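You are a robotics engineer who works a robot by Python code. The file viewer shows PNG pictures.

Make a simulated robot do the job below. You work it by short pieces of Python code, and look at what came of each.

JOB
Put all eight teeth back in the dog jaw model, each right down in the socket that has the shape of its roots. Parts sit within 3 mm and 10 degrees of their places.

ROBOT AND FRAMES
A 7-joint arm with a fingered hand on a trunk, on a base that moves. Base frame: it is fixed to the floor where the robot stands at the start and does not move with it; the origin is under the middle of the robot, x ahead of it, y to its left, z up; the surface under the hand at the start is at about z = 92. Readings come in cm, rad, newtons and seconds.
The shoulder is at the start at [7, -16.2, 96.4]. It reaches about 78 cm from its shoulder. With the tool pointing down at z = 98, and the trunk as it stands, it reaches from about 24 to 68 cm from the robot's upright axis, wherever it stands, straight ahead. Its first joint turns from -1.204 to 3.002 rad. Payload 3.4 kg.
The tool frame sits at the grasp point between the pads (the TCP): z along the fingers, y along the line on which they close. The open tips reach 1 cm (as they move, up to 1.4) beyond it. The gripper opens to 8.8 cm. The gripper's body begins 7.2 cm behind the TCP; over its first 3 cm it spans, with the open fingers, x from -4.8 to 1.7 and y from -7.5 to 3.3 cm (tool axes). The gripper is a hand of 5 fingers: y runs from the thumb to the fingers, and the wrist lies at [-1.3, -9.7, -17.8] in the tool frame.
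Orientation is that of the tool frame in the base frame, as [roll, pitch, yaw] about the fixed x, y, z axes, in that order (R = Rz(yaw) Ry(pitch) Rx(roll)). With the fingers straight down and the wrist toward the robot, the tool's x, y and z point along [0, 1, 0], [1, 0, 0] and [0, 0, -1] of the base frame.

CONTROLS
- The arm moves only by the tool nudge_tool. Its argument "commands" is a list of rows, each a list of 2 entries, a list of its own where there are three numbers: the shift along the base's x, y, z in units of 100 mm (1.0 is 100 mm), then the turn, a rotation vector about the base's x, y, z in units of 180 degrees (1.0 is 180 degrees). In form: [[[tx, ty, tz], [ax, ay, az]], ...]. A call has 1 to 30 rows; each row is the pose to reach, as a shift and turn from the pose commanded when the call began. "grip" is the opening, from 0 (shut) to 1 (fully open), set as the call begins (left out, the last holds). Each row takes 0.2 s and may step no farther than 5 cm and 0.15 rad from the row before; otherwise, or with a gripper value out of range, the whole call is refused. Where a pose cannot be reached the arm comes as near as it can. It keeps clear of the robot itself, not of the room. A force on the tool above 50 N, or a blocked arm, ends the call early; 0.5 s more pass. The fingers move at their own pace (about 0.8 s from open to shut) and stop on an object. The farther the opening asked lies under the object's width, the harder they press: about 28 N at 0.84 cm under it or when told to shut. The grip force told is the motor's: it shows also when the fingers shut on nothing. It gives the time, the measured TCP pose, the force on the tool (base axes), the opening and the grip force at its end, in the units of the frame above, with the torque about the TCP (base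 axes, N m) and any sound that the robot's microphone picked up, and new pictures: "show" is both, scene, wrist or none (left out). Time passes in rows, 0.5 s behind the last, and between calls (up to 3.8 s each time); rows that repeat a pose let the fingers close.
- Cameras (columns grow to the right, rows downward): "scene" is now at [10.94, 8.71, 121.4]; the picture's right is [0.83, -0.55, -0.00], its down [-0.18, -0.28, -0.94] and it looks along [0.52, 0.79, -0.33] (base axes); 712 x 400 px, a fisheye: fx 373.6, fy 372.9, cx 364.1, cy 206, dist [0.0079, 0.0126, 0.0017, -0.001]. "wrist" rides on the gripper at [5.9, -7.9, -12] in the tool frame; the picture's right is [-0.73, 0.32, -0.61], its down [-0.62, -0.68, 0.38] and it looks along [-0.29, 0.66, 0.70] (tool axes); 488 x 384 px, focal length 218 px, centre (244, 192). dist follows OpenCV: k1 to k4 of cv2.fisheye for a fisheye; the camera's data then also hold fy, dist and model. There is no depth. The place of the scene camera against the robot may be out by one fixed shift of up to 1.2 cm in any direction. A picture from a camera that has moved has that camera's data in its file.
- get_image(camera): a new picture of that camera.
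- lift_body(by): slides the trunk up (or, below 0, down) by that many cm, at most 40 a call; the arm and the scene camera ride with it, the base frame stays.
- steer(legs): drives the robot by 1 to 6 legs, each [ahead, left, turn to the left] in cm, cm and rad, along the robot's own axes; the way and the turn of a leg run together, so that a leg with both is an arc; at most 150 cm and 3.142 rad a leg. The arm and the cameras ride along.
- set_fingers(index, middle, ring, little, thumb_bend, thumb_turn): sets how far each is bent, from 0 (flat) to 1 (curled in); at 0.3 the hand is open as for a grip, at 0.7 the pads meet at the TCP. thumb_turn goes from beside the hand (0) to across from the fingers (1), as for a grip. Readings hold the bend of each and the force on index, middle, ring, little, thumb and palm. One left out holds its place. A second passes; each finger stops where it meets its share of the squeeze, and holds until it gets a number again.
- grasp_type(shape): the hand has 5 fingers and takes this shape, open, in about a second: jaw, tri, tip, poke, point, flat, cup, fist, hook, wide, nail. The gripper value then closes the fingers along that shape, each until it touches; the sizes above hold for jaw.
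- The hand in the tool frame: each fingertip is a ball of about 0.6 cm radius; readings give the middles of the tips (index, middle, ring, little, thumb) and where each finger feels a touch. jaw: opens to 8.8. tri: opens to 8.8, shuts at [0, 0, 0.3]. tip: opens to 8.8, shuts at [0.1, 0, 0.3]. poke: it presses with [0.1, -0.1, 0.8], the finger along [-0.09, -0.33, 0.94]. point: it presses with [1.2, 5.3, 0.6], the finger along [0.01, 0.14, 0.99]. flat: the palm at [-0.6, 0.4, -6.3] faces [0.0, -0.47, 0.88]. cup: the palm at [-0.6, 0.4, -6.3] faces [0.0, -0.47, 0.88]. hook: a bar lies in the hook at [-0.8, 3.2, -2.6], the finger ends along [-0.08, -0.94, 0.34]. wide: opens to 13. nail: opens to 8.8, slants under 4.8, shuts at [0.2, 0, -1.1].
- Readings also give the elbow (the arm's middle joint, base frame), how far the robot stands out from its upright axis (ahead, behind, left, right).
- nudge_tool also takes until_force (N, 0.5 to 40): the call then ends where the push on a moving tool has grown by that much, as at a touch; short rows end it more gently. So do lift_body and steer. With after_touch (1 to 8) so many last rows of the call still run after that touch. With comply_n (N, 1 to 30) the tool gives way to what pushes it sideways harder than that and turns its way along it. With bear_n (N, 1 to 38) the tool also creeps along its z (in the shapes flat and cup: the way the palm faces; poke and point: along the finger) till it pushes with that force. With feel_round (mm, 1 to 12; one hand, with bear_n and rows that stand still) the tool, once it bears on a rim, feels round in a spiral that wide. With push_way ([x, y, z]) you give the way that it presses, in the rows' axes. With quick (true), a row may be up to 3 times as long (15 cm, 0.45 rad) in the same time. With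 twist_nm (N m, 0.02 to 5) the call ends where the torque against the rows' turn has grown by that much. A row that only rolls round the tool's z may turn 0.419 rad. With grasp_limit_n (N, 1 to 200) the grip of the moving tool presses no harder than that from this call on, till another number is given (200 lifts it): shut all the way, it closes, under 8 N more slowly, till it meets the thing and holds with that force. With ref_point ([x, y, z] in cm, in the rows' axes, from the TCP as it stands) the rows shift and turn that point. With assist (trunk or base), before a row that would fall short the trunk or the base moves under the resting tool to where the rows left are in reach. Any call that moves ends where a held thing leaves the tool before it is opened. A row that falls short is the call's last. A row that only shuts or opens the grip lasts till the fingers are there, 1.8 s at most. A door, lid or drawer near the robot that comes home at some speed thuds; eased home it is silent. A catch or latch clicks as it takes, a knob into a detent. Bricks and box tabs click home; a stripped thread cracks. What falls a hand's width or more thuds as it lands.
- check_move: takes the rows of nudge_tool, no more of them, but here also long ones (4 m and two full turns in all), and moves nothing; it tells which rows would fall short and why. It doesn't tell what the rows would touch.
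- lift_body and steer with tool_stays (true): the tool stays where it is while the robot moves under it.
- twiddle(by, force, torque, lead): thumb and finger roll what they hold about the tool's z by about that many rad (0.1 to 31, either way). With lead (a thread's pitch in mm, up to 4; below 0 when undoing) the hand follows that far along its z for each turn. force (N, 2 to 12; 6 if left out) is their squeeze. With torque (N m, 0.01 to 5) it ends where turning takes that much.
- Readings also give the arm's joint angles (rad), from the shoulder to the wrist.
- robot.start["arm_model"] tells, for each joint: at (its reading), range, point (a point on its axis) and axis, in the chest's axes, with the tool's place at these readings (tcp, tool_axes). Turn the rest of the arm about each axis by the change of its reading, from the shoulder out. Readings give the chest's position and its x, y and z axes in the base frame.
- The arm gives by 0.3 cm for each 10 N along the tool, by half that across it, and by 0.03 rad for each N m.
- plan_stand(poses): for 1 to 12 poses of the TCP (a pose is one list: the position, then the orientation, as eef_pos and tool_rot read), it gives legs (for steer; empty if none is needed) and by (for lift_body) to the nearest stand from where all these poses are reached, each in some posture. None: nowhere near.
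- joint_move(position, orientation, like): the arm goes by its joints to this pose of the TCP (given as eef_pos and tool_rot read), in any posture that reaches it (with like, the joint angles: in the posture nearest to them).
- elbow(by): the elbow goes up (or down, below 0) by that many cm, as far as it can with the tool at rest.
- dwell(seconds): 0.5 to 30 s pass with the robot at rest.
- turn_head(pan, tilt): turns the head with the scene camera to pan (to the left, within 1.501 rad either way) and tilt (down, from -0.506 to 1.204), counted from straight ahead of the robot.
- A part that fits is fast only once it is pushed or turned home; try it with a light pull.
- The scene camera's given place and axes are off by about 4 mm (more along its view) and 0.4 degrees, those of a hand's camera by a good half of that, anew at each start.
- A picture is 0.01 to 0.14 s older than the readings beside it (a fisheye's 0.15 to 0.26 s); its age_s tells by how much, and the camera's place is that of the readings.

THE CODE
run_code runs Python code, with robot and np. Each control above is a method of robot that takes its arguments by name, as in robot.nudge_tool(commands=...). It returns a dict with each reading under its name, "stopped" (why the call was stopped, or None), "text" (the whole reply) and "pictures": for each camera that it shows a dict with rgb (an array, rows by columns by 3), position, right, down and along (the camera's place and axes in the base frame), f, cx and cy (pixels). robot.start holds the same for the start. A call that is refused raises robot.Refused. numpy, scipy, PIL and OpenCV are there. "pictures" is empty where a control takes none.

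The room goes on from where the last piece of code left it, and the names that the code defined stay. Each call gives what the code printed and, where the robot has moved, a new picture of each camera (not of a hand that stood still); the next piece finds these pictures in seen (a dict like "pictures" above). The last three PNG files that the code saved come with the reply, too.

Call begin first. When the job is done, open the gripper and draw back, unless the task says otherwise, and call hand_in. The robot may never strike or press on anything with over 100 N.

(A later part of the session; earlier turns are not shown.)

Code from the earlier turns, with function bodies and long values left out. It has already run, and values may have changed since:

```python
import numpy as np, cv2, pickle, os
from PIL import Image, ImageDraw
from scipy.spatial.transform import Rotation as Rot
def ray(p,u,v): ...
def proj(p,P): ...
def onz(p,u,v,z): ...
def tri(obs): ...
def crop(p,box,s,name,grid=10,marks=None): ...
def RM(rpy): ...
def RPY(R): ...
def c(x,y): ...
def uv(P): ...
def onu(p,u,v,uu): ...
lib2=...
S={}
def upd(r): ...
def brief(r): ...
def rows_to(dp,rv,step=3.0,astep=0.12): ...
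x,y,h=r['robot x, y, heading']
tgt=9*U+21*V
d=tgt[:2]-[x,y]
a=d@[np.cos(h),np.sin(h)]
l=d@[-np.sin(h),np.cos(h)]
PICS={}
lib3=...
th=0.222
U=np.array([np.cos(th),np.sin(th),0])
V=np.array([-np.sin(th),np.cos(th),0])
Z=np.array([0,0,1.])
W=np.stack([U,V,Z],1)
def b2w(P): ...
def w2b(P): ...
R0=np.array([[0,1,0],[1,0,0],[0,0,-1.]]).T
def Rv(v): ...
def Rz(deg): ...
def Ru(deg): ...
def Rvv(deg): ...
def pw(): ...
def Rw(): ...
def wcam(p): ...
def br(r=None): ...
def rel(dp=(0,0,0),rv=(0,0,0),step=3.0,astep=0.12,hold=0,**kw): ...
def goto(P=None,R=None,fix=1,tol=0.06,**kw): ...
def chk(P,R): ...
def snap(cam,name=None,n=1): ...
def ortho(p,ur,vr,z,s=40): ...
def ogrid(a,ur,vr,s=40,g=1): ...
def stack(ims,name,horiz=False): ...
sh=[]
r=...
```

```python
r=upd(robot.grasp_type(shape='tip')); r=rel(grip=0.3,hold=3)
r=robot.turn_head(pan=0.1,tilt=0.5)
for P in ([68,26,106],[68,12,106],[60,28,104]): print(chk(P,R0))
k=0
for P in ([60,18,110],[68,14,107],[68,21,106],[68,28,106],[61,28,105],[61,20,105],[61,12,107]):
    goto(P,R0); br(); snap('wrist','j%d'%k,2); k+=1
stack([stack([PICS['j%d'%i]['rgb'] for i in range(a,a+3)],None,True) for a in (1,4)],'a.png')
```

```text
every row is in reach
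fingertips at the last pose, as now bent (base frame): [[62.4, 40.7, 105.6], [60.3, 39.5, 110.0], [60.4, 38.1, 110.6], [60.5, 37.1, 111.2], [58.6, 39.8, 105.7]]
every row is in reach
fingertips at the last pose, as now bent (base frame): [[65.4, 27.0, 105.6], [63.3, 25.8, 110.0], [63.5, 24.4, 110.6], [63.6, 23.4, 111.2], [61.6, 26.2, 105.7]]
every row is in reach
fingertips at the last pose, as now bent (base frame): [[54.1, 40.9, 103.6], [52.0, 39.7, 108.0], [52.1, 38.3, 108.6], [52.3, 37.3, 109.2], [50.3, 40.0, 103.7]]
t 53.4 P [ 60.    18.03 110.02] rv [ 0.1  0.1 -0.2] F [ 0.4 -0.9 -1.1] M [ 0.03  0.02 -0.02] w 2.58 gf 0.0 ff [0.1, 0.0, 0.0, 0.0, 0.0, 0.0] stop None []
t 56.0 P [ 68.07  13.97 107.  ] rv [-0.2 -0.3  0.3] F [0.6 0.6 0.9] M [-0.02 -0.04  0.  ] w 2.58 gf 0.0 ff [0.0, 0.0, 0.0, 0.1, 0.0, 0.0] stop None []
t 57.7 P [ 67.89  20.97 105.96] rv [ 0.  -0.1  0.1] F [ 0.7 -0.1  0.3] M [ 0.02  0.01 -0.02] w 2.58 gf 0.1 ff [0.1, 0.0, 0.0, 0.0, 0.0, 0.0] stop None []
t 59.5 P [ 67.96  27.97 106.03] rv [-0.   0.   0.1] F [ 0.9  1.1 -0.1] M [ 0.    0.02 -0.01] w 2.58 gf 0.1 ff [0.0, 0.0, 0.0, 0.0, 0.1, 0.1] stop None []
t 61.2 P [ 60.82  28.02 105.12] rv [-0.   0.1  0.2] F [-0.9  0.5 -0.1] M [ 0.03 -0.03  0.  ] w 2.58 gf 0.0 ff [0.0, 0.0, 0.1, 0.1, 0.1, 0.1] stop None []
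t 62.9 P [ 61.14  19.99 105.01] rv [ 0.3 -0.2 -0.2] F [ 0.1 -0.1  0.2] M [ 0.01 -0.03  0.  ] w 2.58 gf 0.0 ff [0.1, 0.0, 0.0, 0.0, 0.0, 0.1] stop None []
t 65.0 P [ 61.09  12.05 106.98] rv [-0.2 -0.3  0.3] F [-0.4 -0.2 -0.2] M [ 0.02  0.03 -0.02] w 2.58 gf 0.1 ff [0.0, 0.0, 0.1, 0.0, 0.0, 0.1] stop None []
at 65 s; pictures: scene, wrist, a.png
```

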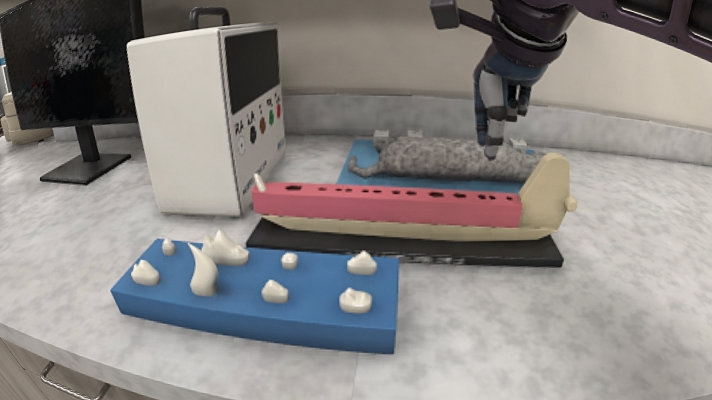

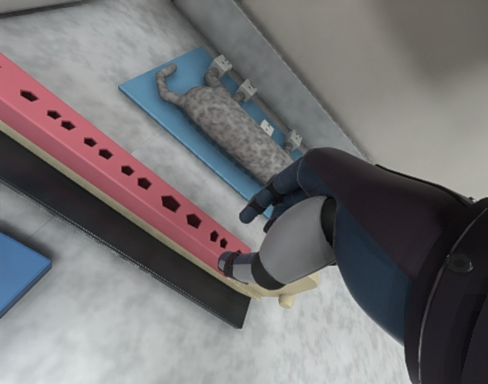

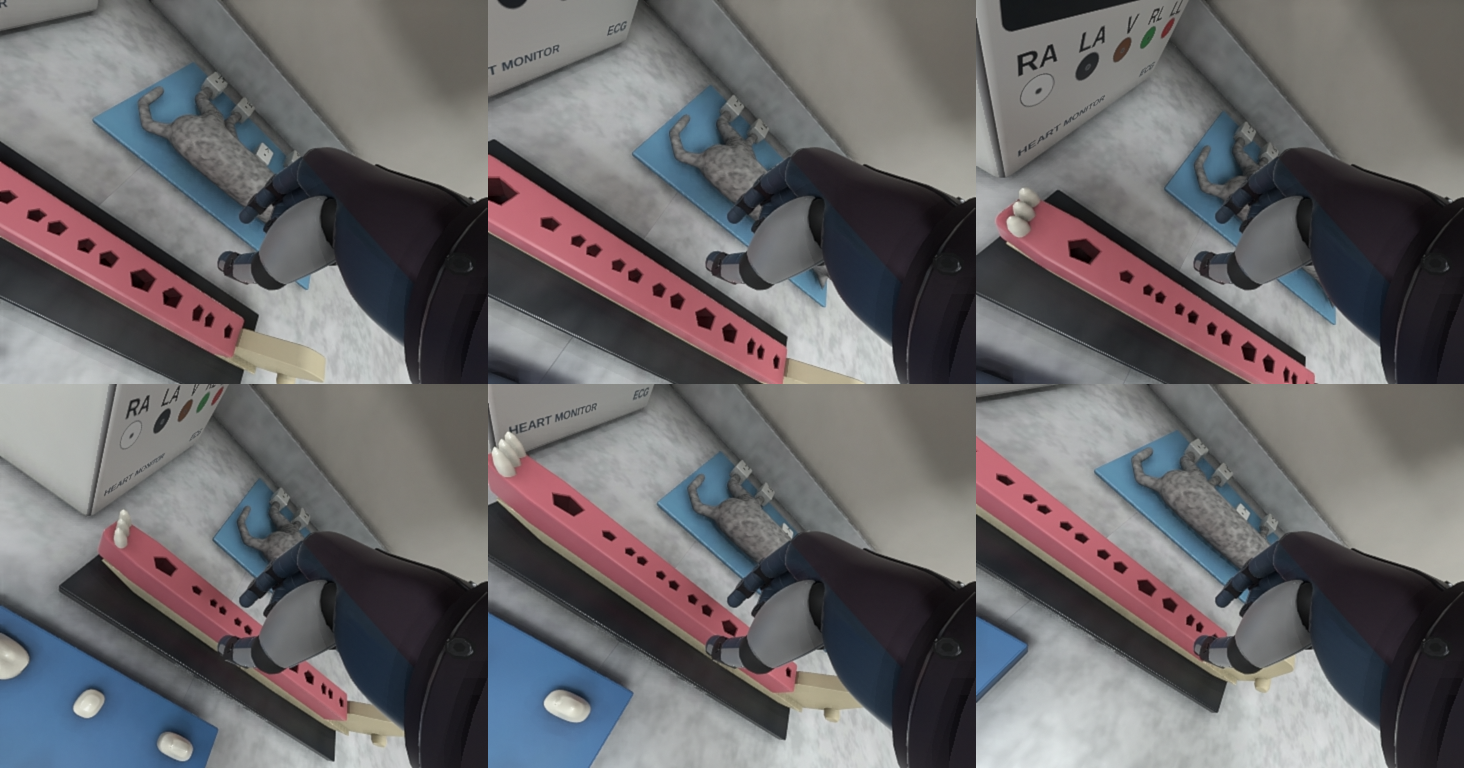

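```python
X,e=tri([(PICS['j1'],142,280),(PICS['j2'],705-488,318),(PICS['j6'],1146-976,586-384),(PICS['w0'],202,203)]);print(X,e)
X2,e=tri([(PICS['j3'],1084-976,250),(PICS['j4'],164,566-384),(PICS['j5'],567-488,503-384),(PICS['w0'],91,117)]);print(X2,e)
zz=(X[2]+X2[2])/2
ur=(X[0]-3,X[0]+3);vr=(4,44)
stack([ogrid(ortho(PICS[n],ur,vr,zz,38),ur,vr,38) for n in ('j1','j2','j3','j5','j6')],'a.png')
```

```text
[64.176 16.569 99.488] [array([-1.4, -0.7]), array([-1.4,  0.5]), array([0.8, 0.2]), array([1.1, 0.2])]
[64.324 34.155 99.287] [array([-2.3, -0.1]), array([ 1.4, -0.3]), array([-0.6,  1.1]), array([ 0.7, -0.2])]
at 65 s; pictures: a.png
```

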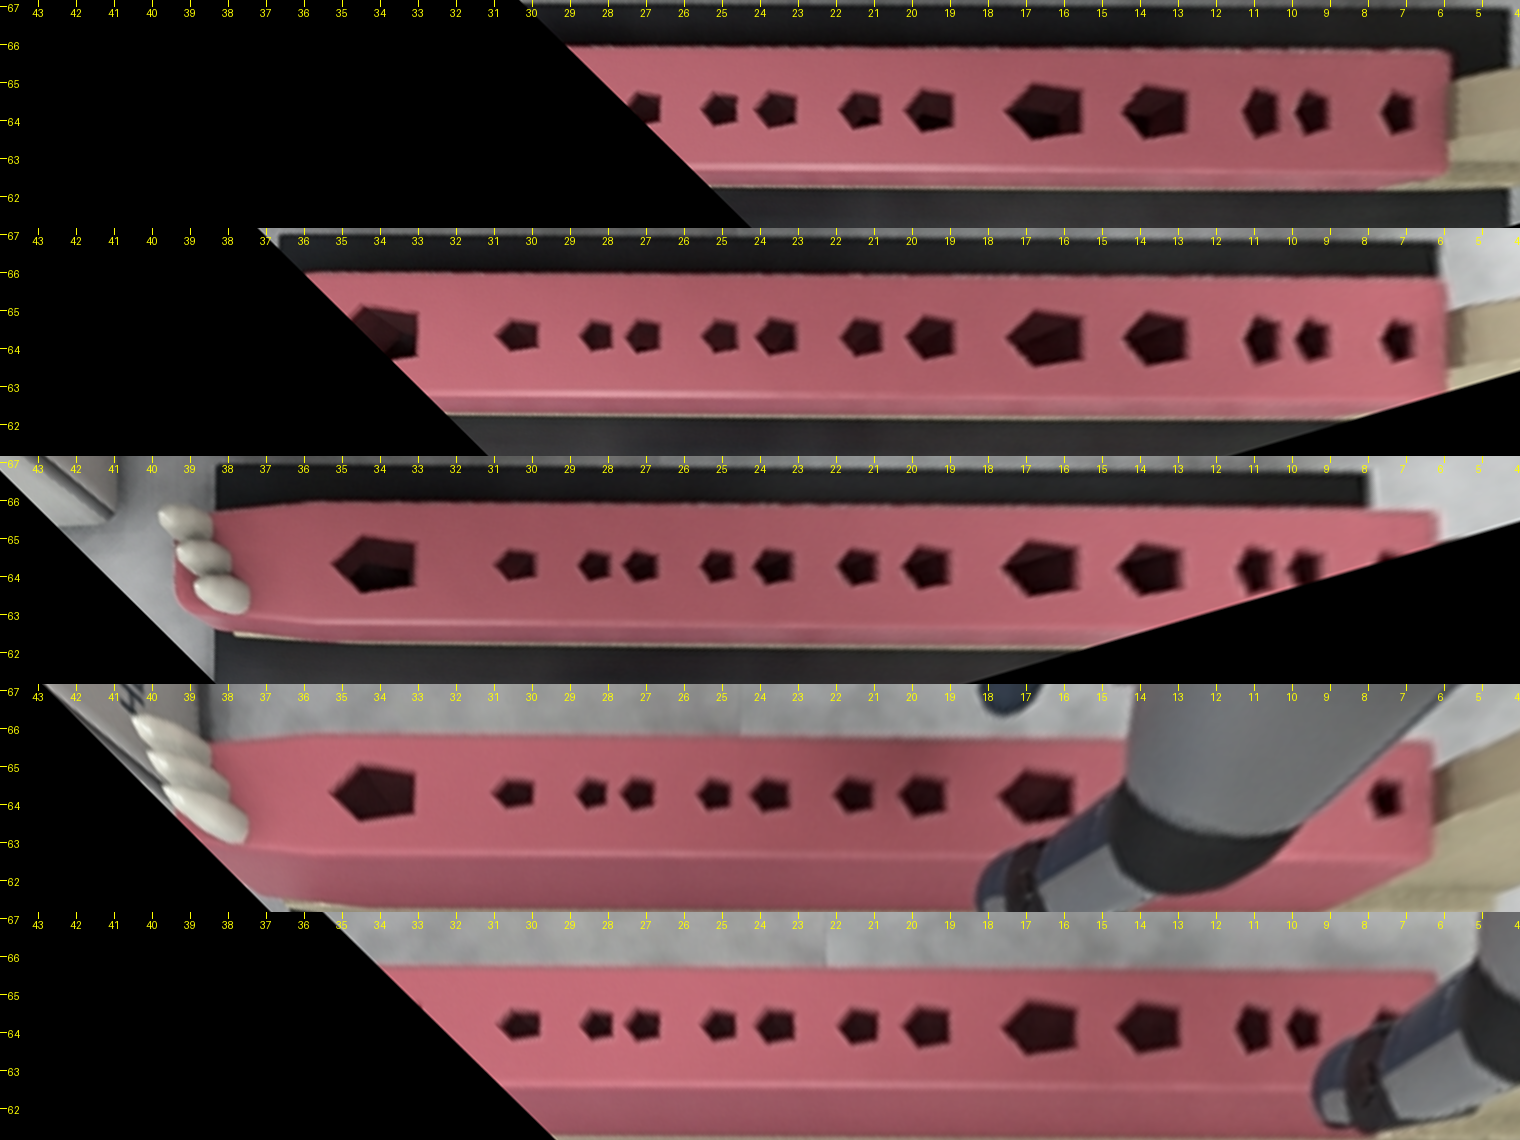

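```python
for P in ([56,44,105],[48,44,105],[48,18,103]): print(chk(P,R0))
k=0
for P in ([56,18,105],[56,26,105],[56,34,105.5],[56,42,105.5],[48,42,105.5],[48,34,105.5],[48,26,105],[48,18,105]):
    goto(P,R0); br(); snap('wrist','b%d'%k,2); k+=1
    if S['r']['stopped']: break
stack([stack([PICS['b%d'%i]['rgb'] for i in range(a,a+4)],None,True) for a in (0,4)],'a.png')
```

```text
would fall short: row 1 (row 1: the arm would meet the robot's body; short by 4.3 cm and 0.0 rad; the last pose is in reach with the trunk moved by 15.0 cm; with assist the robot looks for a place from which the rows are in reach)
fingertips at the last pose, as now bent (base frame): [[46.8, 55.8, 104.7], [44.7, 54.6, 109.1], [44.8, 53.2, 109.7], [45.0, 52.2, 110.3], [43.0, 55.0, 104.8]]
would fall short: row 1 (row 1: the arm would meet the robot's body; short by 1.9 cm and 0.0 rad; the last pose is in reach with the trunk moved by 15.0 cm; with assist the robot looks for a place from which the rows are in reach)
fingertips at the last pose, as now bent (base frame): [[39.0, 54.1, 104.7], [36.9, 52.9, 109.1], [37.0, 51.5, 109.7], [37.2, 50.5, 110.3], [35.2, 53.2, 104.8]]
every row is in reach
fingertips at the last pose, as now bent (base frame): [[44.7, 28.7, 102.7], [42.6, 27.5, 107.1], [42.8, 26.1, 107.7], [42.9, 25.1, 108.3], [40.9, 27.9, 102.8]]
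t 66.7 P [ 56.07  18.14 104.93] rv [ 0.3 -0.2 -0.2] F [ 0.6 -0.7 -0.7] M [ 0.    0.01 -0.02] w 2.58 gf 0.0 ff [0.0, 0.0, 0.1, 0.1, 0.0, 0.0] stop None []
t 68.5 P [ 55.98  26.03 104.85] rv [ 0.  -0.1  0.2] F [-0.2  0.4 -0.4] M [ 0.01 -0.03  0.02] w 2.58 gf 0.0 ff [0.0, 0.0, 0.0, 0.1, 0.0, 0.1] stop None []
t 70.4 P [ 55.9   33.97 105.28] rv [-0.1 -0.  -0.2] F [ 0.7 -0.8  0.2] M [-0.02  0.01  0.  ] w 2.58 gf 0.0 ff [0.0, 0.1, 0.1, 0.0, 0.1, 0.1] stop None []
goto: far off [-0.002  2.132  0.16 ] [-0.004 -0.004 -0.005]
t 72.1 P [ 56.    39.87 105.34] rv [0.2 0.2 0.3] F [0.2 0.5 0. ] M [-0.04 -0.    0.01] w 2.58 gf 0.1 ff [0.0, 0.0, 0.0, 0.1, 0.0, 0.0] stop None []
t 73.7 P [ 47.67  42.13 105.37] rv [-0.2 -0.4  0.2] F [-0.   0.4  0. ] M [-0.05  0.    0.01] w 2.58 gf 0.0 ff [0.1, 0.1, 0.0, 0.0, 0.0, 0.0] stop None []
t 75.3 P [ 47.78  34.11 105.52] rv [-0.3  0.2 -0.3] F [-0.2  0.1  1.5] M [ 0.01 -0.   -0.01] w 2.58 gf 0.1 ff [0.0, 0.0, 0.1, 0.0, 0.0, 0.2] stop None []
t 77.2 P [ 47.96  26.34 104.92] rv [ 0.2 -0.2  0. ] F [-0.9  0.5 -0.5] M [0.01 0.02 0.  ] w 2.58 gf 0.1 ff [0.1, 0.0, 0.0, 0.0, 0.1, 0.0] stop None []
t 78.8 P [ 48.14  17.95 105.07] rv [ 0.3 -0.2  0. ] F [0.2 0.2 0.9] M [ 0.02 -0.    0.01] w 2.58 gf 0.1 ff [0.0, 0.1, 0.0, 0.1, 0.1, 0.0] stop None []
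at 79 s; pictures: scene, wrist, a.png
```

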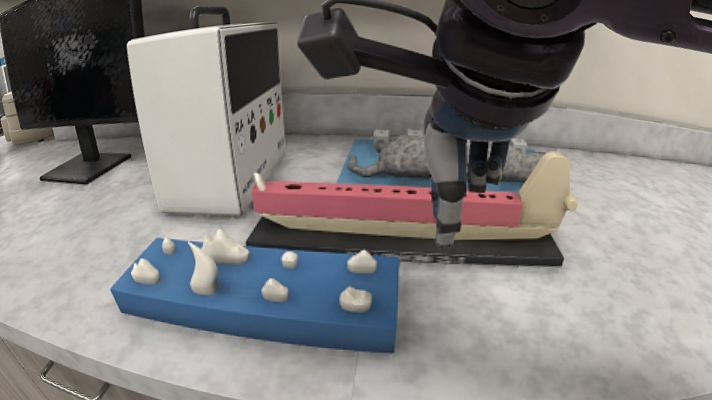

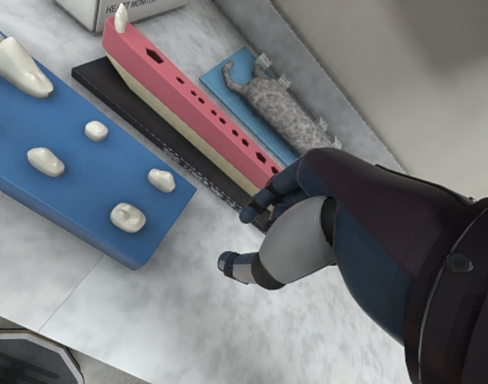

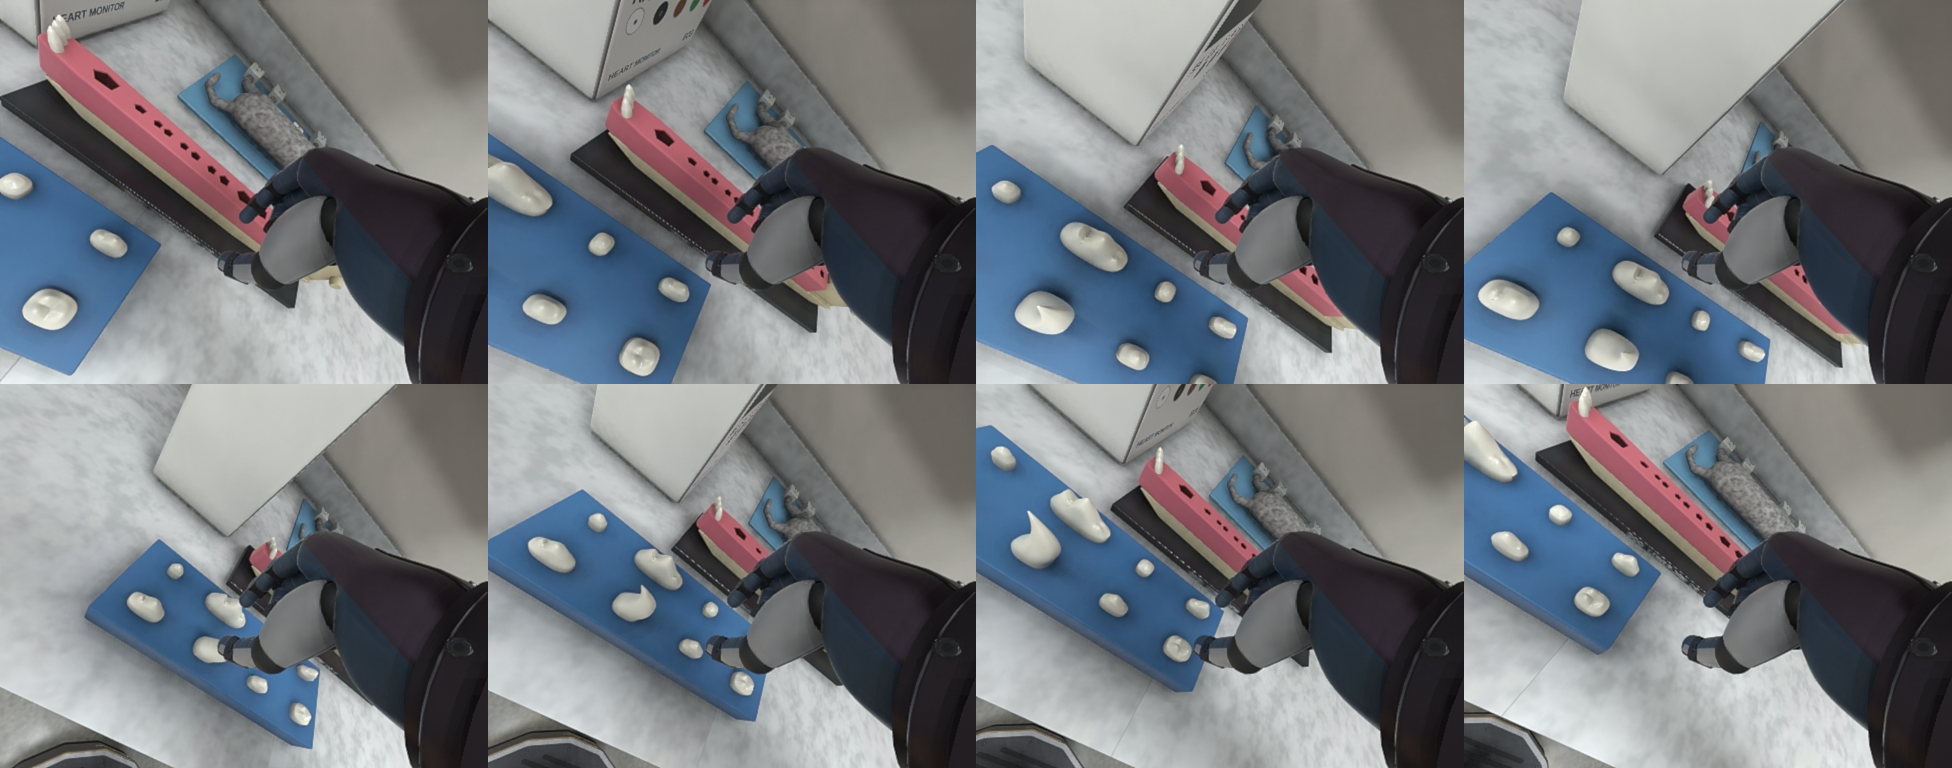

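```python
X,e=tri([(PICS['b0'],160,244),(PICS['b1'],710-488,285),(PICS['b7'],1660-1464,573-384),(PICS['w0'],133,240)]);print(X,e)
X2,e=tri([(PICS['b2'],992-976,145),(PICS['b3'],1551-1464,193),(PICS['b4'],159,539-384),(PICS['b5'],582-488,490-384)]);print(X2,e)
ur=(45,59);vr=(19,56)
stack([ogrid(ortho(PICS[n],ur,vr,95.8,38),ur,vr,38) for n in ('b1','b2','b3')],'a.png')
sc=snap('scene','s1',4)
crop(sc,(110,220,410,330),5,'b.png',20)
```

```text
[55.792 20.846 95.723] [array([-0.4,  0.7]), array([ 0.1, -0.5]), array([-0.2, -0.5]), array([0.5, 0.3])]
[56.105 50.469 95.447] [array([-0.8, -0.1]), array([-0.6, -0.2]), array([-0.3,  0.2]), array([1.3, 0.2])]
at 79 s; pictures: a.png, b.png
```

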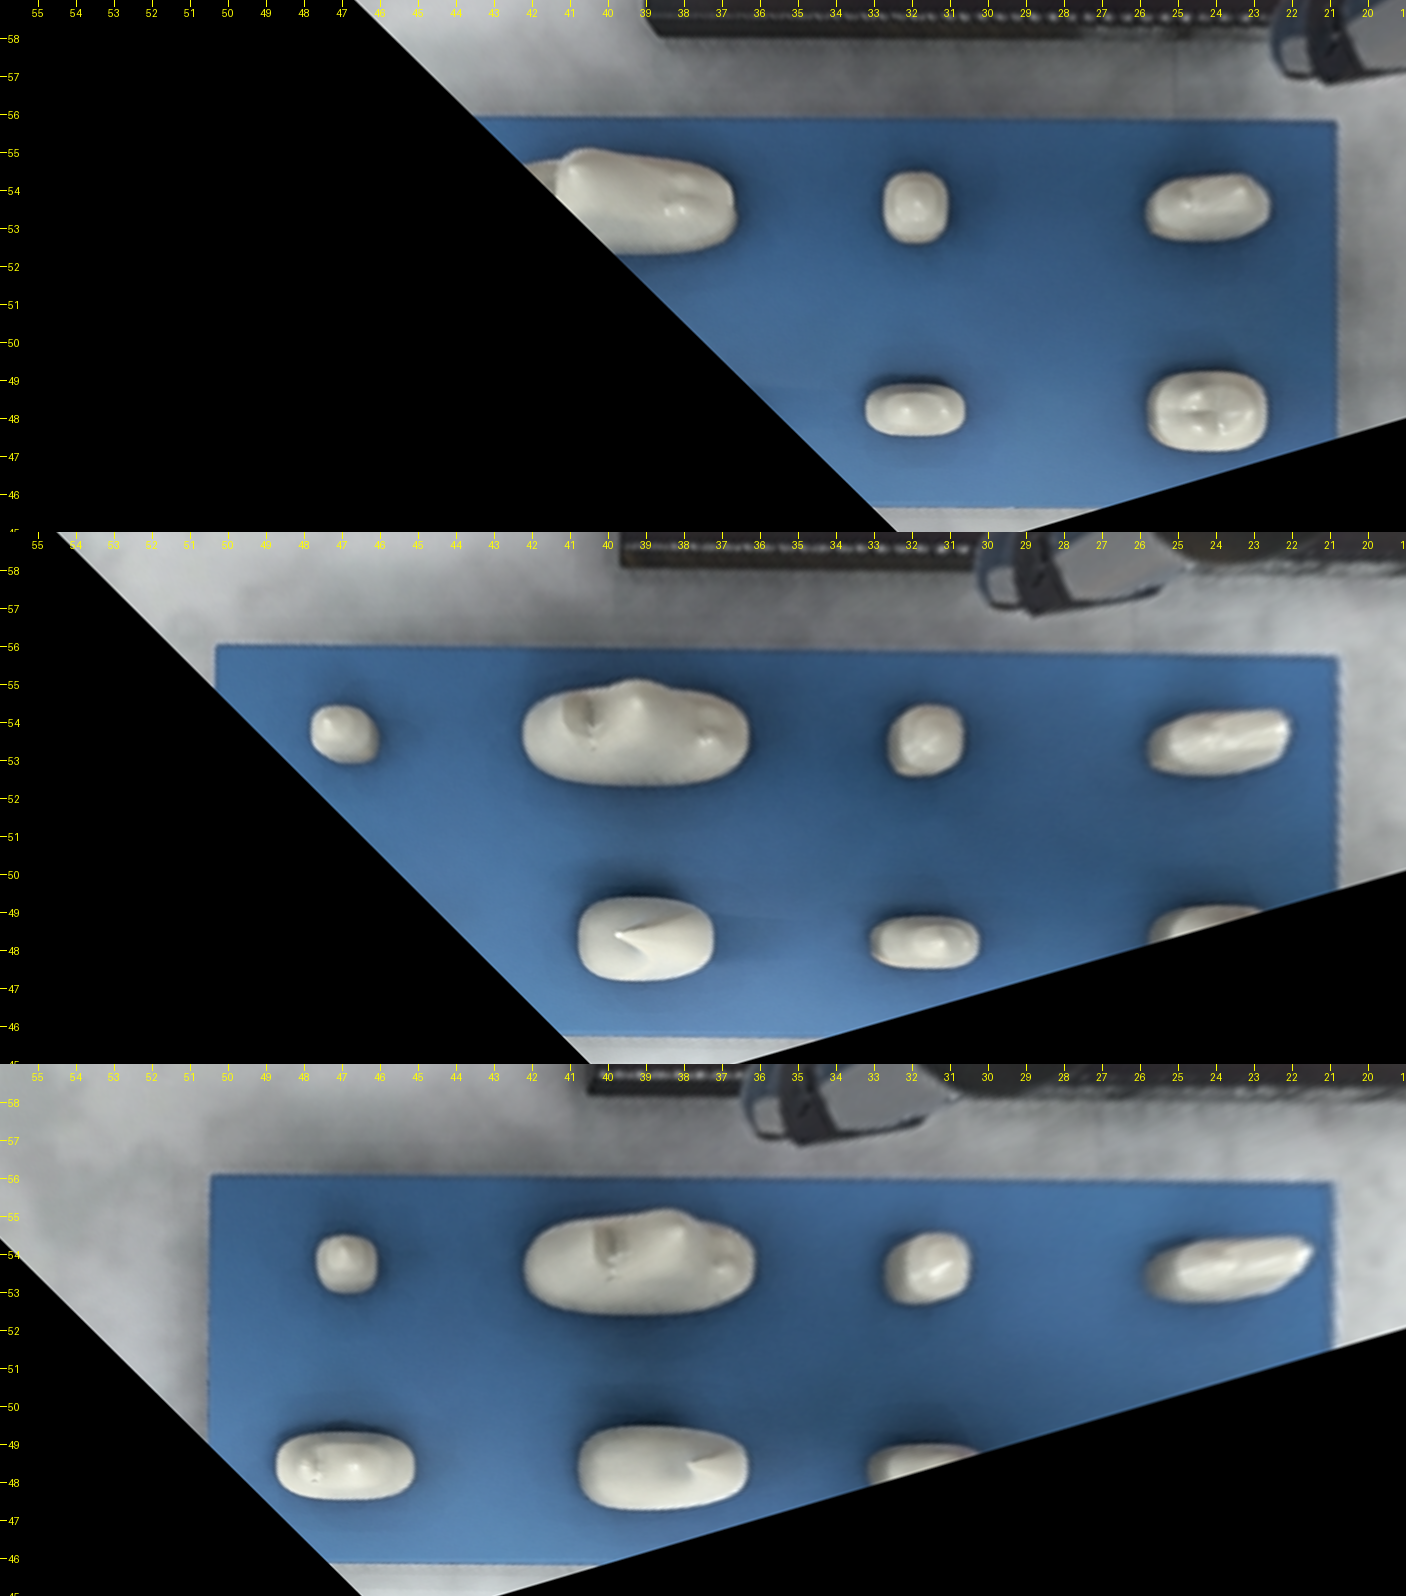

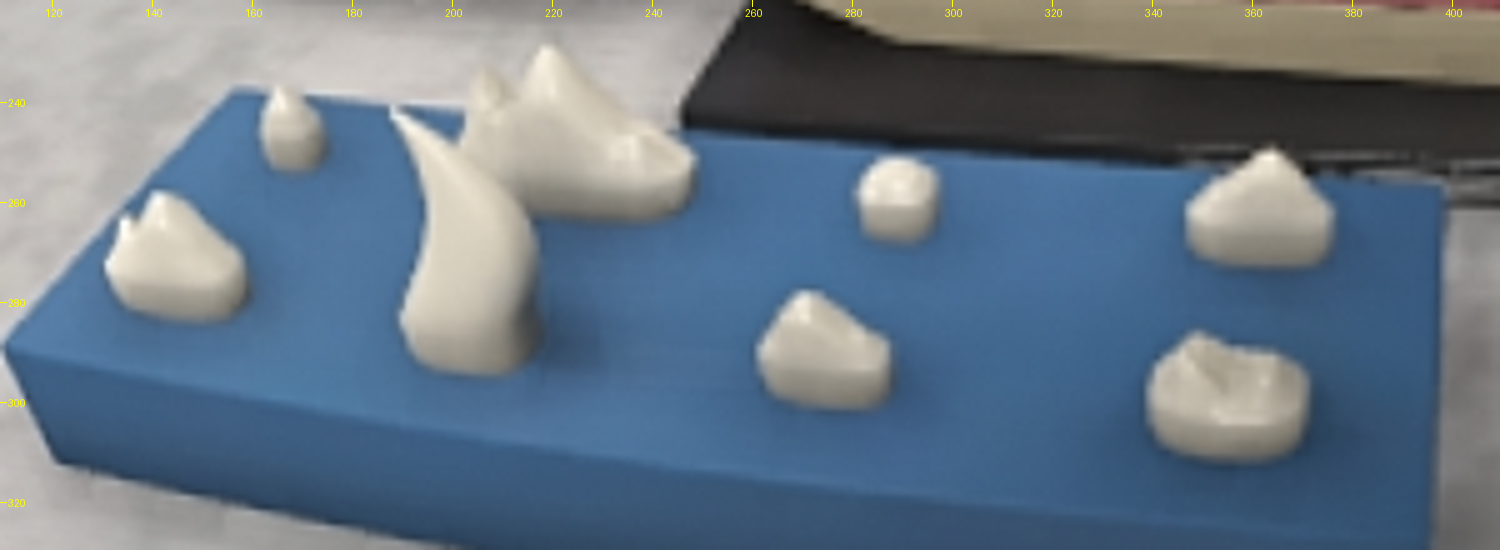

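```python
lib4=r'''
from scipy.optimize import least_squares
AM=robot.start['arm_model']; Q0=np.array(AM['at']); QR=np.array(AM['range']); AP=np.array(AM['point']); AX=np.array(AM['axis']); AX/=np.linalg.norm(AX,axis=1)[:,None]
TA=np.array(AM['tool_axes']).T; TA=Rot.from_matrix(TA).as_matrix(); TP=np.array(AM['tcp'])
def fk(q):
    R=np.eye(3);t=np.zeros(3);pts=[]
    for i in range(7):
        pts.append(R@AP[i]+t)
        Ri=Rv(AX[i]*(q[i]-Q0[i])); ti=AP[i]-Ri@AP[i]
        t=R@ti+t; R=R@Ri
    return R@TP+t,R@TA,np.array(pts)
def chest():
    r=S['r']; return b2w(r['chest position']), W.T@np.array(r['chest axes']).T
def fkw(q,C=None):
    c,A=C or chest(); p,R,pts=fk(q); return c+A@p,A@R,c+pts@A.T
def ik(P,R,q0,C=None,w=0.02,mid=0.0):
    C=C or chest(); m=QR.mean(1); h=(QR[:,1]-QR[:,0])/2
    def f(q):
        p,Rr,_=fkw(q,C); return np.r_[p-P,30*Rot.from_matrix(Rr@R.T).as_rotvec(),w*(q-q0),mid*((q-m)/h)**4]
    s=least_squares(f,np.clip(q0,QR[:,0]+1e-3,QR[:,1]-1e-3),bounds=(QR[:,0],QR[:,1]),max_nfev=80)
    return s.x,np.linalg.norm(s.fun[:6])
def margin(q): return np.min(np.minimum(q-QR[:,0],QR[:,1]-q))
'''
open('lib4.py','w').write(lib4); exec(lib4)
q=np.array(S['r']['joint angles']); print(q,fkw(q)[0],pw(),fkw(q)[2], chest())
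rng=np.random.default_rng(0)
c,A=chest()
def sols(P,R,C,n=14):
    out=[]
    for i in range(n):
        q0=rng.uniform(QR[:,0],QR[:,1]); q,e=ik(np.array(P),R,q0,C,w=0.0,mid=0.3)
        if e<0.3 and not any(np.abs(q-o).max()<0.3 for o in out): out.append(q)
    return out
for dz in (0,15,30):
    C=(c+[0,0,dz],A)
    for nm,P,R in [('P4 180',[48.3,46.9,96.5],Rz(180)@R0),('P3 180',[53.6,24.2,96.5],Rz(180)@R0),('jaw',[64.2,24,100.5],R0)]:
        for q in sols(P,R,C): print(dz,nm,q,'m %.2f'%margin(q),'elbow',fkw(q,C)[2][3].round(0))
```

```text
[ 2.745  0.483 -1.957  1.95   1.969 -1.299  1.319] [ 48.107  17.931 105.008] [ 48.144  17.95  105.07 ] [[ 15.74   11.404  96.167]
 [ 15.712   4.744  96.168]
 [ 18.857   0.427 103.736]
 [ 27.683  -7.314 122.121]
 [ 32.098   0.108 123.985]
 [ 38.382  16.659 122.768]
 [ 41.703  16.664 118.379]] (array([ 8.858, 20.851, 96.17 ]), array([[ 1.   ,  0.004,  0.   ],
       [-0.004,  1.   , -0.001],
       [-0.   ,  0.001,  1.   ]]))
0 jaw [ 2.383  0.155 -2.057  1.351  1.854 -1.167  1.094] m 0.25 elbow [ 38.   2. 118.]
0 jaw [ 2.39   0.151 -2.068  1.351 -1.277  1.158 -2.05 ] m 0.26 elbow [ 38.   2. 118.]
15 jaw [ 2.097  0.222 -2.046  1.632  1.406 -1.08   1.476] m 0.33 elbow [ 43.   0. 125.]
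15 jaw [ 2.105  0.218 -2.057  1.632 -1.728  1.07  -1.664] m 0.34 elbow [ 43.   0. 126.]
30 P3 180 [ 1.734 -0.178 -2.566  0.989 -0.278  1.414  0.581] m 0.00 elbow [ 46.  12. 129.]
30 P3 180 [ 1.734 -0.177 -2.565  0.99   2.862 -1.414 -2.56 ] m 0.00 elbow [ 46.  12. 129.]
30 jaw [ 1.702  0.226 -2.031  1.624  0.967 -1.092  1.668] m 0.32 elbow [ 46.   0. 129.]
30 jaw [ 1.73   0.211 -2.072  1.625 -2.157  1.062 -1.45 ] m 0.35 elbow [ 46.   1. 130.]
at 79 s; pictures: none, as the robot has not moved
```

```python
import time
def CH(u,v,hd,dz): return (np.array([u,v,96.2+dz]),Rz(hd))
t0=time.time()
seeds=[np.array([1.734,-0.178,-2.4,0.99,-0.278,1.3,0.581]),np.array([1.9,0.5,-2.0,1.2,0.3,-1.2,-2.5]),np.array([1.9,0.8,-1.6,1.4,-0.6,1.2,0.3])]
def best(P,R,C):
    b=None
    for s_ in seeds:
        q,e=ik(np.array(P),R,s_,C,w=0.0,mid=0.1)
        if e<0.1 and (b is None or margin(q)>margin(b)): b=q
    return b
for v0 in (21,10,0):
  for hd in (0,30,60,90):
    for dz in (15,30,45):
        C=CH(9.5,v0,hd,dz); o=[]
        for P,R in [([48.3,46.9,96.5],Rz(180)@R0),([48.3,39.3,97],Rz(180)@R0),([53.6,24.2,96.5],Rz(180)@R0),([64.2,22,100.5],R0),([64.2,34,100.5],R0)]:
            q=best(P,R,C); o.append('  - ' if q is None else '%.2f'%margin(q))
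        print(v0,hd,dz,o)
print(time.time()-t0)
for P in ([48.3,46.9,96.5],[53.6,24.2,96.5]):
    print(robot.plan_stand(poses=[list(w2b(P))+list(RPY(W@Rz(180)@R0))])['text'])
```

```text
21 0 15 ['  - ', '  - ', '  - ', '0.36', '0.31']
21 0 30 ['  - ', '  - ', '0.00', '0.35', '0.31']
21 0 45 ['  - ', '  - ', '  - ', '0.34', '0.30']
21 30 15 ['0.00', '0.06', '  - ', '0.11', '0.21']
21 30 30 ['0.11', '0.21', '0.13', '0.16', '0.22']
21 30 45 ['  - ', '0.22', '0.21', '0.14', '0.29']
21 60 15 ['0.06', '0.00', '0.13', '0.20', '  - ']
21 60 30 ['0.24', '0.22', '0.36', '0.21', '0.00']
21 60 45 ['0.34', '0.38', '0.35', '  - ', '0.17']
21 90 15 ['0.23', '0.20', '0.08', '0.05', '0.04']
21 90 30 ['0.47', '0.55', '0.48', '0.30', '0.28']
21 90 45 ['0.53', '0.69', '0.61', '0.30', '0.06']
10 0 15 ['  - ', '  - ', '  - ', '0.31', '  - ']
10 0 30 ['  - ', '  - ', '  - ', '0.32', '  - ']
10 0 45 ['  - ', '  - ', '  - ', '0.31', '  - ']
10 30 15 ['  - ', '  - ', '0.00', '0.20', '0.23']
10 30 30 ['  - ', '0.01', '0.12', '0.22', '0.26']
10 30 45 ['  - ', '  - ', '0.13', '0.29', '0.33']
10 60 15 ['0.00', '0.06', '  - ', '  - ', '0.00']
10 60 30 ['0.14', '0.22', '0.11', '0.32', '0.09']
10 60 45 ['  - ', '0.29', '0.31', '0.16', '0.24']
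10 90 15 ['0.07', '0.21', '0.14', '0.02', '0.22']
10 90 30 ['0.17', '0.37', '0.47', '0.27', '0.43']
10 90 45 ['0.33', '0.46', '0.56', '0.07', '0.29']
0 0 15 ['  - ', '  - ', '  - ', '0.04', '  - ']
0 0 30 ['  - ', '  - ', '  - ', '0.05', '  - ']
0 0 45 ['  - ', '  - ', '  - ', '  - ', '  - ']
0 30 15 ['  - ', '  - ', '  - ', '0.23', '0.16']
0 30 30 ['  - ', '  - ', '0.00', '0.25', '0.23']
0 30 45 ['  - ', '  - ', '  - ', '0.32', '  - ']
0 60 15 ['  - ', '  - ', '0.00', '  - ', '0.10']
0 60 30 ['  - ', '0.08', '0.15', '0.07', '0.17']
0 60 45 ['  - ', '  - ', '0.23', '0.23', '0.30']
0 90 15 ['  - ', '  - ', '0.12', '0.20', '  - ']
0 90 30 ['0.07', '0.15', '0.39', '0.39', '0.40']
0 90 45 ['  - ', '0.28', '0.40', '0.24', '0.31']
45.78630208969116
legs: [[0.0, 0.0, 1.047]]
by: 10.0
legs: [[0.0, 0.0, 0.524]]
by: 20.0
at 79 s; pictures: scene, wrist
```

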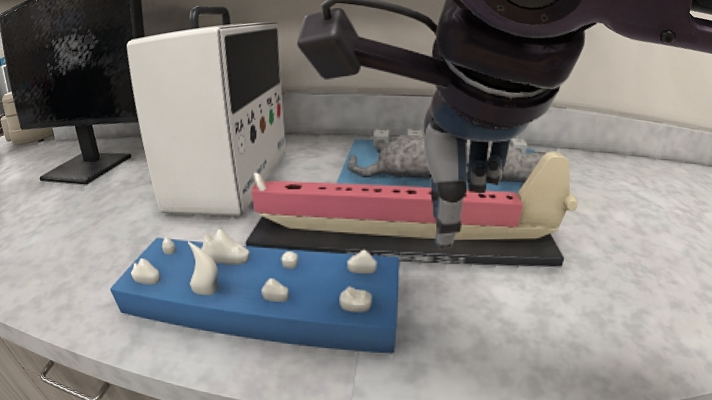

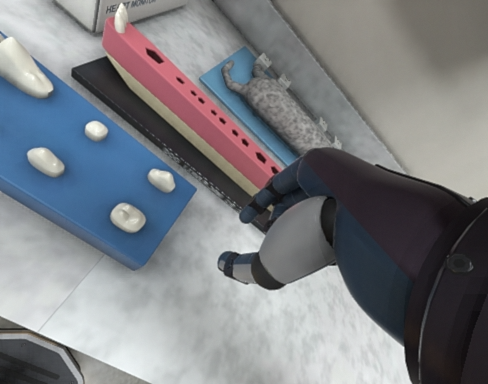

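```python
goto([56,20,108],R0)
views=[([66,22,106],Rz(30)@R0),([66,24,106],Rz(60)@R0),([64,28,106],Rz(85)@R0),([66,22,107],Rz(30)@Ru(-15)@R0),([65,22,106],Ru(-20)@R0),([66,22,106],Rz(-25)@R0),([68,22,106],Rvv(15)@R0),([66,20,104],R0)]
k=0
for P,R in views:
    t=chk(P,R)
    if not t.startswith('every'): print(P,t[:200]); continue
    goto(P,R); br(); print(S['r']['joint angles'],S['r']['elbow']); snap('wrist','c%d'%k,2); k+=1
    if S['r']['stopped']: break
stack([stack([PICS['c%d'%i]['rgb'] for i in range(a,min(a+4,k))],None,True) for a in (0,4)],'a.png')
```

```text
t 82.5 P [ 66.    22.11 106.01] rv [-0.2  0.2 30. ] F [-0.1 -0.2 -0.2] M [-0.    0.04 -0.01] w 2.58 gf 0.0 ff [0.1, 0.0, 0.0, 0.0, 0.0, 0.0] stop None []
[2.285, 0.255, -1.855, 1.093, 2.033, -1.199, 0.302] [38.55, 8.23, 115.85]
t 84.6 P [ 66.01  23.9  105.97] rv [ 0.4 -0.2 59.9] F [ 0.2 -0.3  0. ] M [-0.03  0.01  0.02] w 2.58 gf 0.1 ff [0.1, 0.0, 0.0, 0.0, 0.0, 0.0] stop None []
[2.136, 0.176, -1.653, 0.799, 2.199, -1.354, -0.346] [40.49, 11.44, 112.69]
[64, 28, 106] would fall short: row 1 (row 1: joint 5, 6 at its end (1 is at the shoulder); short by 1.5 cm and 0.14 rad; the last pose is in reach with the trunk moved by 10.0 cm; with assist the robot looks for a
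t 86.9 P [ 65.85  21.88 106.99] rv [-14.5  -4.2  29.6] F [-0.  -0.1 -0.2] M [ 0.02  0.03 -0.01] w 2.58 gf 0.2 ff [0.1, 0.0, 0.1, 0.0, 0.1, 0.0] stop None []
[2.368, 0.178, -1.934, 1.133, 1.904, -1.216, 0.311] [36.47, 10.31, 117.79]
t 88.9 P [ 64.99  21.96 105.96] rv [-20.2  -0.1  -0.1] F [-0.2  0.   0.3] M [0.02 0.03 0.02] w 2.58 gf 0.0 ff [0.0, 0.0, 0.1, 0.1, 0.0, 0.0] stop None []
[2.45, -0.056, -2.166, 1.028, 1.918, -1.41, 0.745] [33.84, 16.95, 118.82]
t 91.2 P [ 65.99  21.97 105.89] rv [  0.2  -0.  -25.2] F [-0.4  1.1  0.6] M [ 0.02 -0.   -0.03] w 2.58 gf 0.0 ff [0.0, 0.0, 0.0, 0.0, 0.1, 0.0] stop None []
[2.449, -0.038, -2.215, 0.983, 2.023, -1.417, 1.216] [34.09, 16.33, 118.88]
[68, 22, 106] would fall short: row 1 (row 1: joint 3, 6 at its end (1 is at the shoulder); short by 0.7 cm and 0.122 rad; the last pose is in reach with the trunk moved by 15.0 cm; with assist the robot looks for 
t 93.1 P [ 66.04  19.97 104.02] rv [ 0.1 -0.  -0. ] F [0.3 0.1 0.6] M [-0.03 -0.   -0.01] w 2.58 gf 0.1 ff [0.1, 0.0, 0.1, 0.1, 0.0, 0.0] stop None []
[2.431, 0.194, -2.124, 1.239, 1.963, -1.173, 0.904] [35.94, 9.33, 118.52]
at 93 s; pictures: scene, wrist, a.png
```

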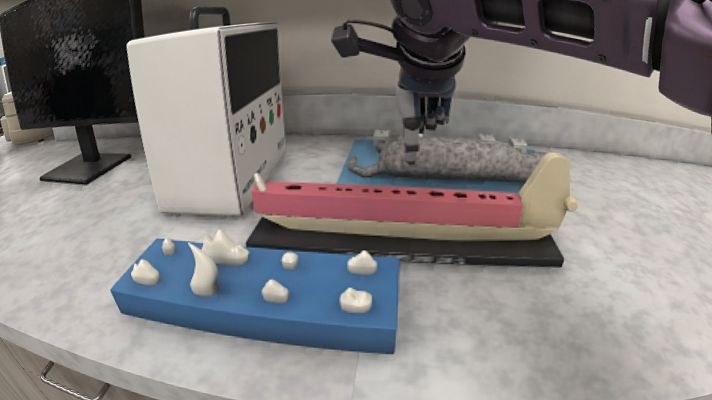

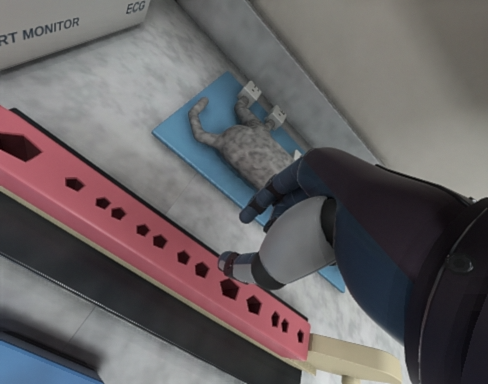

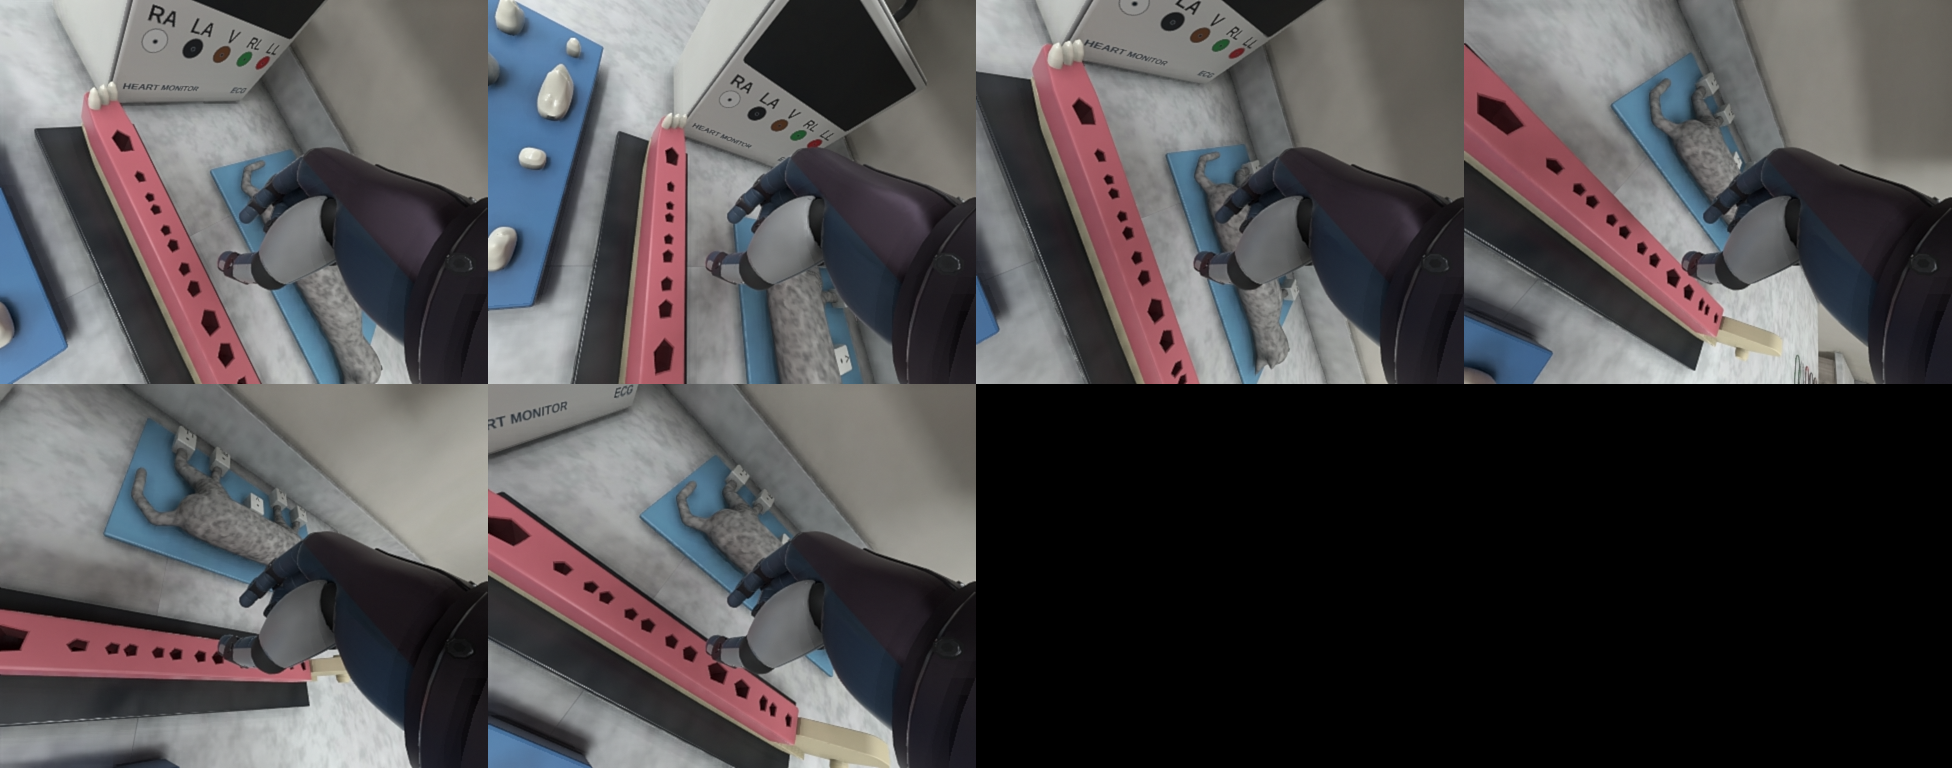

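```python
from scipy import ndimage as ndi
HV0=np.array([34.05,30.35,28.3,27.1,25.1,23.6,21.4,19.55,16.5,13.6,10.9,9.6,7.3])
def holes_in(p,z=99.4,HU=64.25,HV=HV0):
    s=40;ur=(HU-2,HU+2);vr=(5,38)
    a=ortho(p,ur,vr,z,s).astype(float)
    R_=a[...,0]; pink=(a[...,0]-a[...,1]>45)&(R_>110)
    lev=np.median(R_[pink]) if pink.sum()>100 else 170
    m=R_<(lev+40)/2
    lab,n=ndi.label(m); out={}
    for i in range(1,n+1):
        mm=lab==i; ar=mm.sum()/s/s
        if ar<0.3 or ar>3.2: continue
        ring=ndi.binary_dilation(mm,iterations=6)&~ndi.binary_dilation(mm,iterations=3)
        if (a[...,0]-a[...,1])[ring].min()<18: continue
        y,x=ndi.center_of_mass(mm); u=ur[1]-y/s; v=vr[1]-x/s
        j=np.argmin(abs(HV-v))
        if abs(HV[j]-v)<0.55 and abs(u-HU)<0.7: out[j]=(proj(p,[u,v,z]),ar,u,v)
    return out
names=['w0']+['j%d'%i for i in range(7)]+['c%d'%i for i in range(6)]+['b0','b1']
PICS['w0']['P']=np.array([54.31,16.38,113.87]);PICS['w0']['R']=W.T@RM([-3.14,-0.001,1.79])
OB={n:holes_in(PICS[n]) for n in names}
for n in names: 
    p=PICS[n]; print(n,len(OB[n]),p['R'].T@(p['position']-p['P']))
def camfix(p,x):
    q=dict(p); C=np.stack([p['right'],p['down'],p['along']],1); C=Rot.from_matrix(C).as_matrix()
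    q['position']=p['position']+C@x[:3]; C2=C@Rv(x[3:6]); q['right'],q['down'],q['along']=C2.T
    if len(x)>6: q['f']=p['f']*(1+x[6])
    return q
def res(x,free=True):
    r=[];H=x[7:7+26].reshape(13,2);z=x[33];dv=x[34:].reshape(-1,6)
    for k,n in enumerate(names):
        q=camfix(camfix(PICS[n],x[:7]),dv[k])
        for j,o in OB[n].items(): r+=list((proj(q,[*H[j],z])-o[0])/0.25)
    r+=list(x[:3]/0.25)+list(x[3:6]/0.005)+[x[6]/0.005]+list((dv/np.array([.03,.03,.03,.0015,.0015,.0015])).ravel())
    return np.array(r)
x0=np.r_[np.zeros(7),np.c_[np.full(13,64.25),HV0].ravel(),99.4,np.zeros(6*len(names))]
s_=least_squares(res,x0); x=s_.x
cov=np.linalg.inv(s_.jac.T@s_.jac); sd=np.sqrt(np.diag(cov))
print('cam',x[:7].round(4),sd[:7].round(4)); print(x[7:33].reshape(13,2),x[33],sd[[7,8,33]]); print('rms',np.sqrt(np.mean(s_.fun**2)))
print(x[34:].reshape(-1,6)*[1,1,1,57,57,57])
```

```text
w0 13 [  6.092  -7.978 -12.041]
j0 9 [  5.985  -7.837 -11.992]
j1 9 [  6.047  -7.878 -12.175]
j2 12 [  5.979  -7.801 -12.112]
j3 11 [  6.095  -7.976 -11.995]
j4 10 [  6.064  -7.782 -11.87 ]
j5 9 [  6.145  -7.816 -11.898]
j6 11 [  6.093  -7.803 -11.868]
c0 10 [  5.821  -7.998 -12.045]
c1 9 [  5.928  -7.864 -12.048]
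c2 11 [  5.968  -7.794 -12.092]
c3 13 [  6.025  -7.827 -12.023]
c4 6 [  5.886  -8.151 -12.012]
c5 11 [  5.982  -7.98  -12.023]
b0 8 [  5.955  -7.877 -11.973]
b1 6 [  5.896  -8.015 -12.111]
cam [-0.315 -0.06   0.26   0.003  0.004  0.004  0.   ] [0.066 0.053 0.08  0.002 0.002 0.002 0.003]
[[64.562 34.255]
 [64.541 30.584]
 [64.528 28.526]
 [64.512 27.307]
 [64.498 25.278]
 [64.484 23.793]
 [64.463 21.565]
 [64.444 19.741]
 [64.414 16.694]
 [64.393 13.817]
 [64.354 11.083]
 [64.349  9.767]
 [64.329  7.515]] 99.0273494800118 [0.041 0.037 0.092]
rms 0.5898888359212366
[[ 0.016  0.032  0.014 -0.144  0.083 -0.023]
 [-0.033  0.01  -0.005 -0.031 -0.119 -0.018]
 [-0.042  0.021  0.02  -0.035 -0.102  0.069]
 [-0.043  0.012  0.01  -0.027 -0.089  0.039]
 [ 0.005 -0.019 -0.023 -0.005  0.051 -0.045]
 [ 0.072  0.032  0.013 -0.093  0.194  0.029]
 [ 0.039  0.035 -0.042 -0.091  0.063 -0.033]
 [ 0.057  0.008 -0.081  0.002  0.023  0.033]
 [-0.032 -0.011  0.036  0.062 -0.06   0.033]
 [-0.022 -0.001  0.017  0.013 -0.077 -0.048]
 [ 0.018 -0.005  0.08   0.063  0.132  0.001]
 [-0.023  0.011 -0.019 -0.09  -0.023 -0.026]
 [-0.001 -0.075  0.029  0.181  0.034  0.111]
 [-0.017 -0.049 -0.019  0.122 -0.045 -0.017]
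 [-0.009 -0.003 -0.042  0.086 -0.077 -0.104]
 [ 0.011 -0.     0.015  0.001  0.031  0.021]]
at 93 s; pictures: none, as the robot has not moved
```

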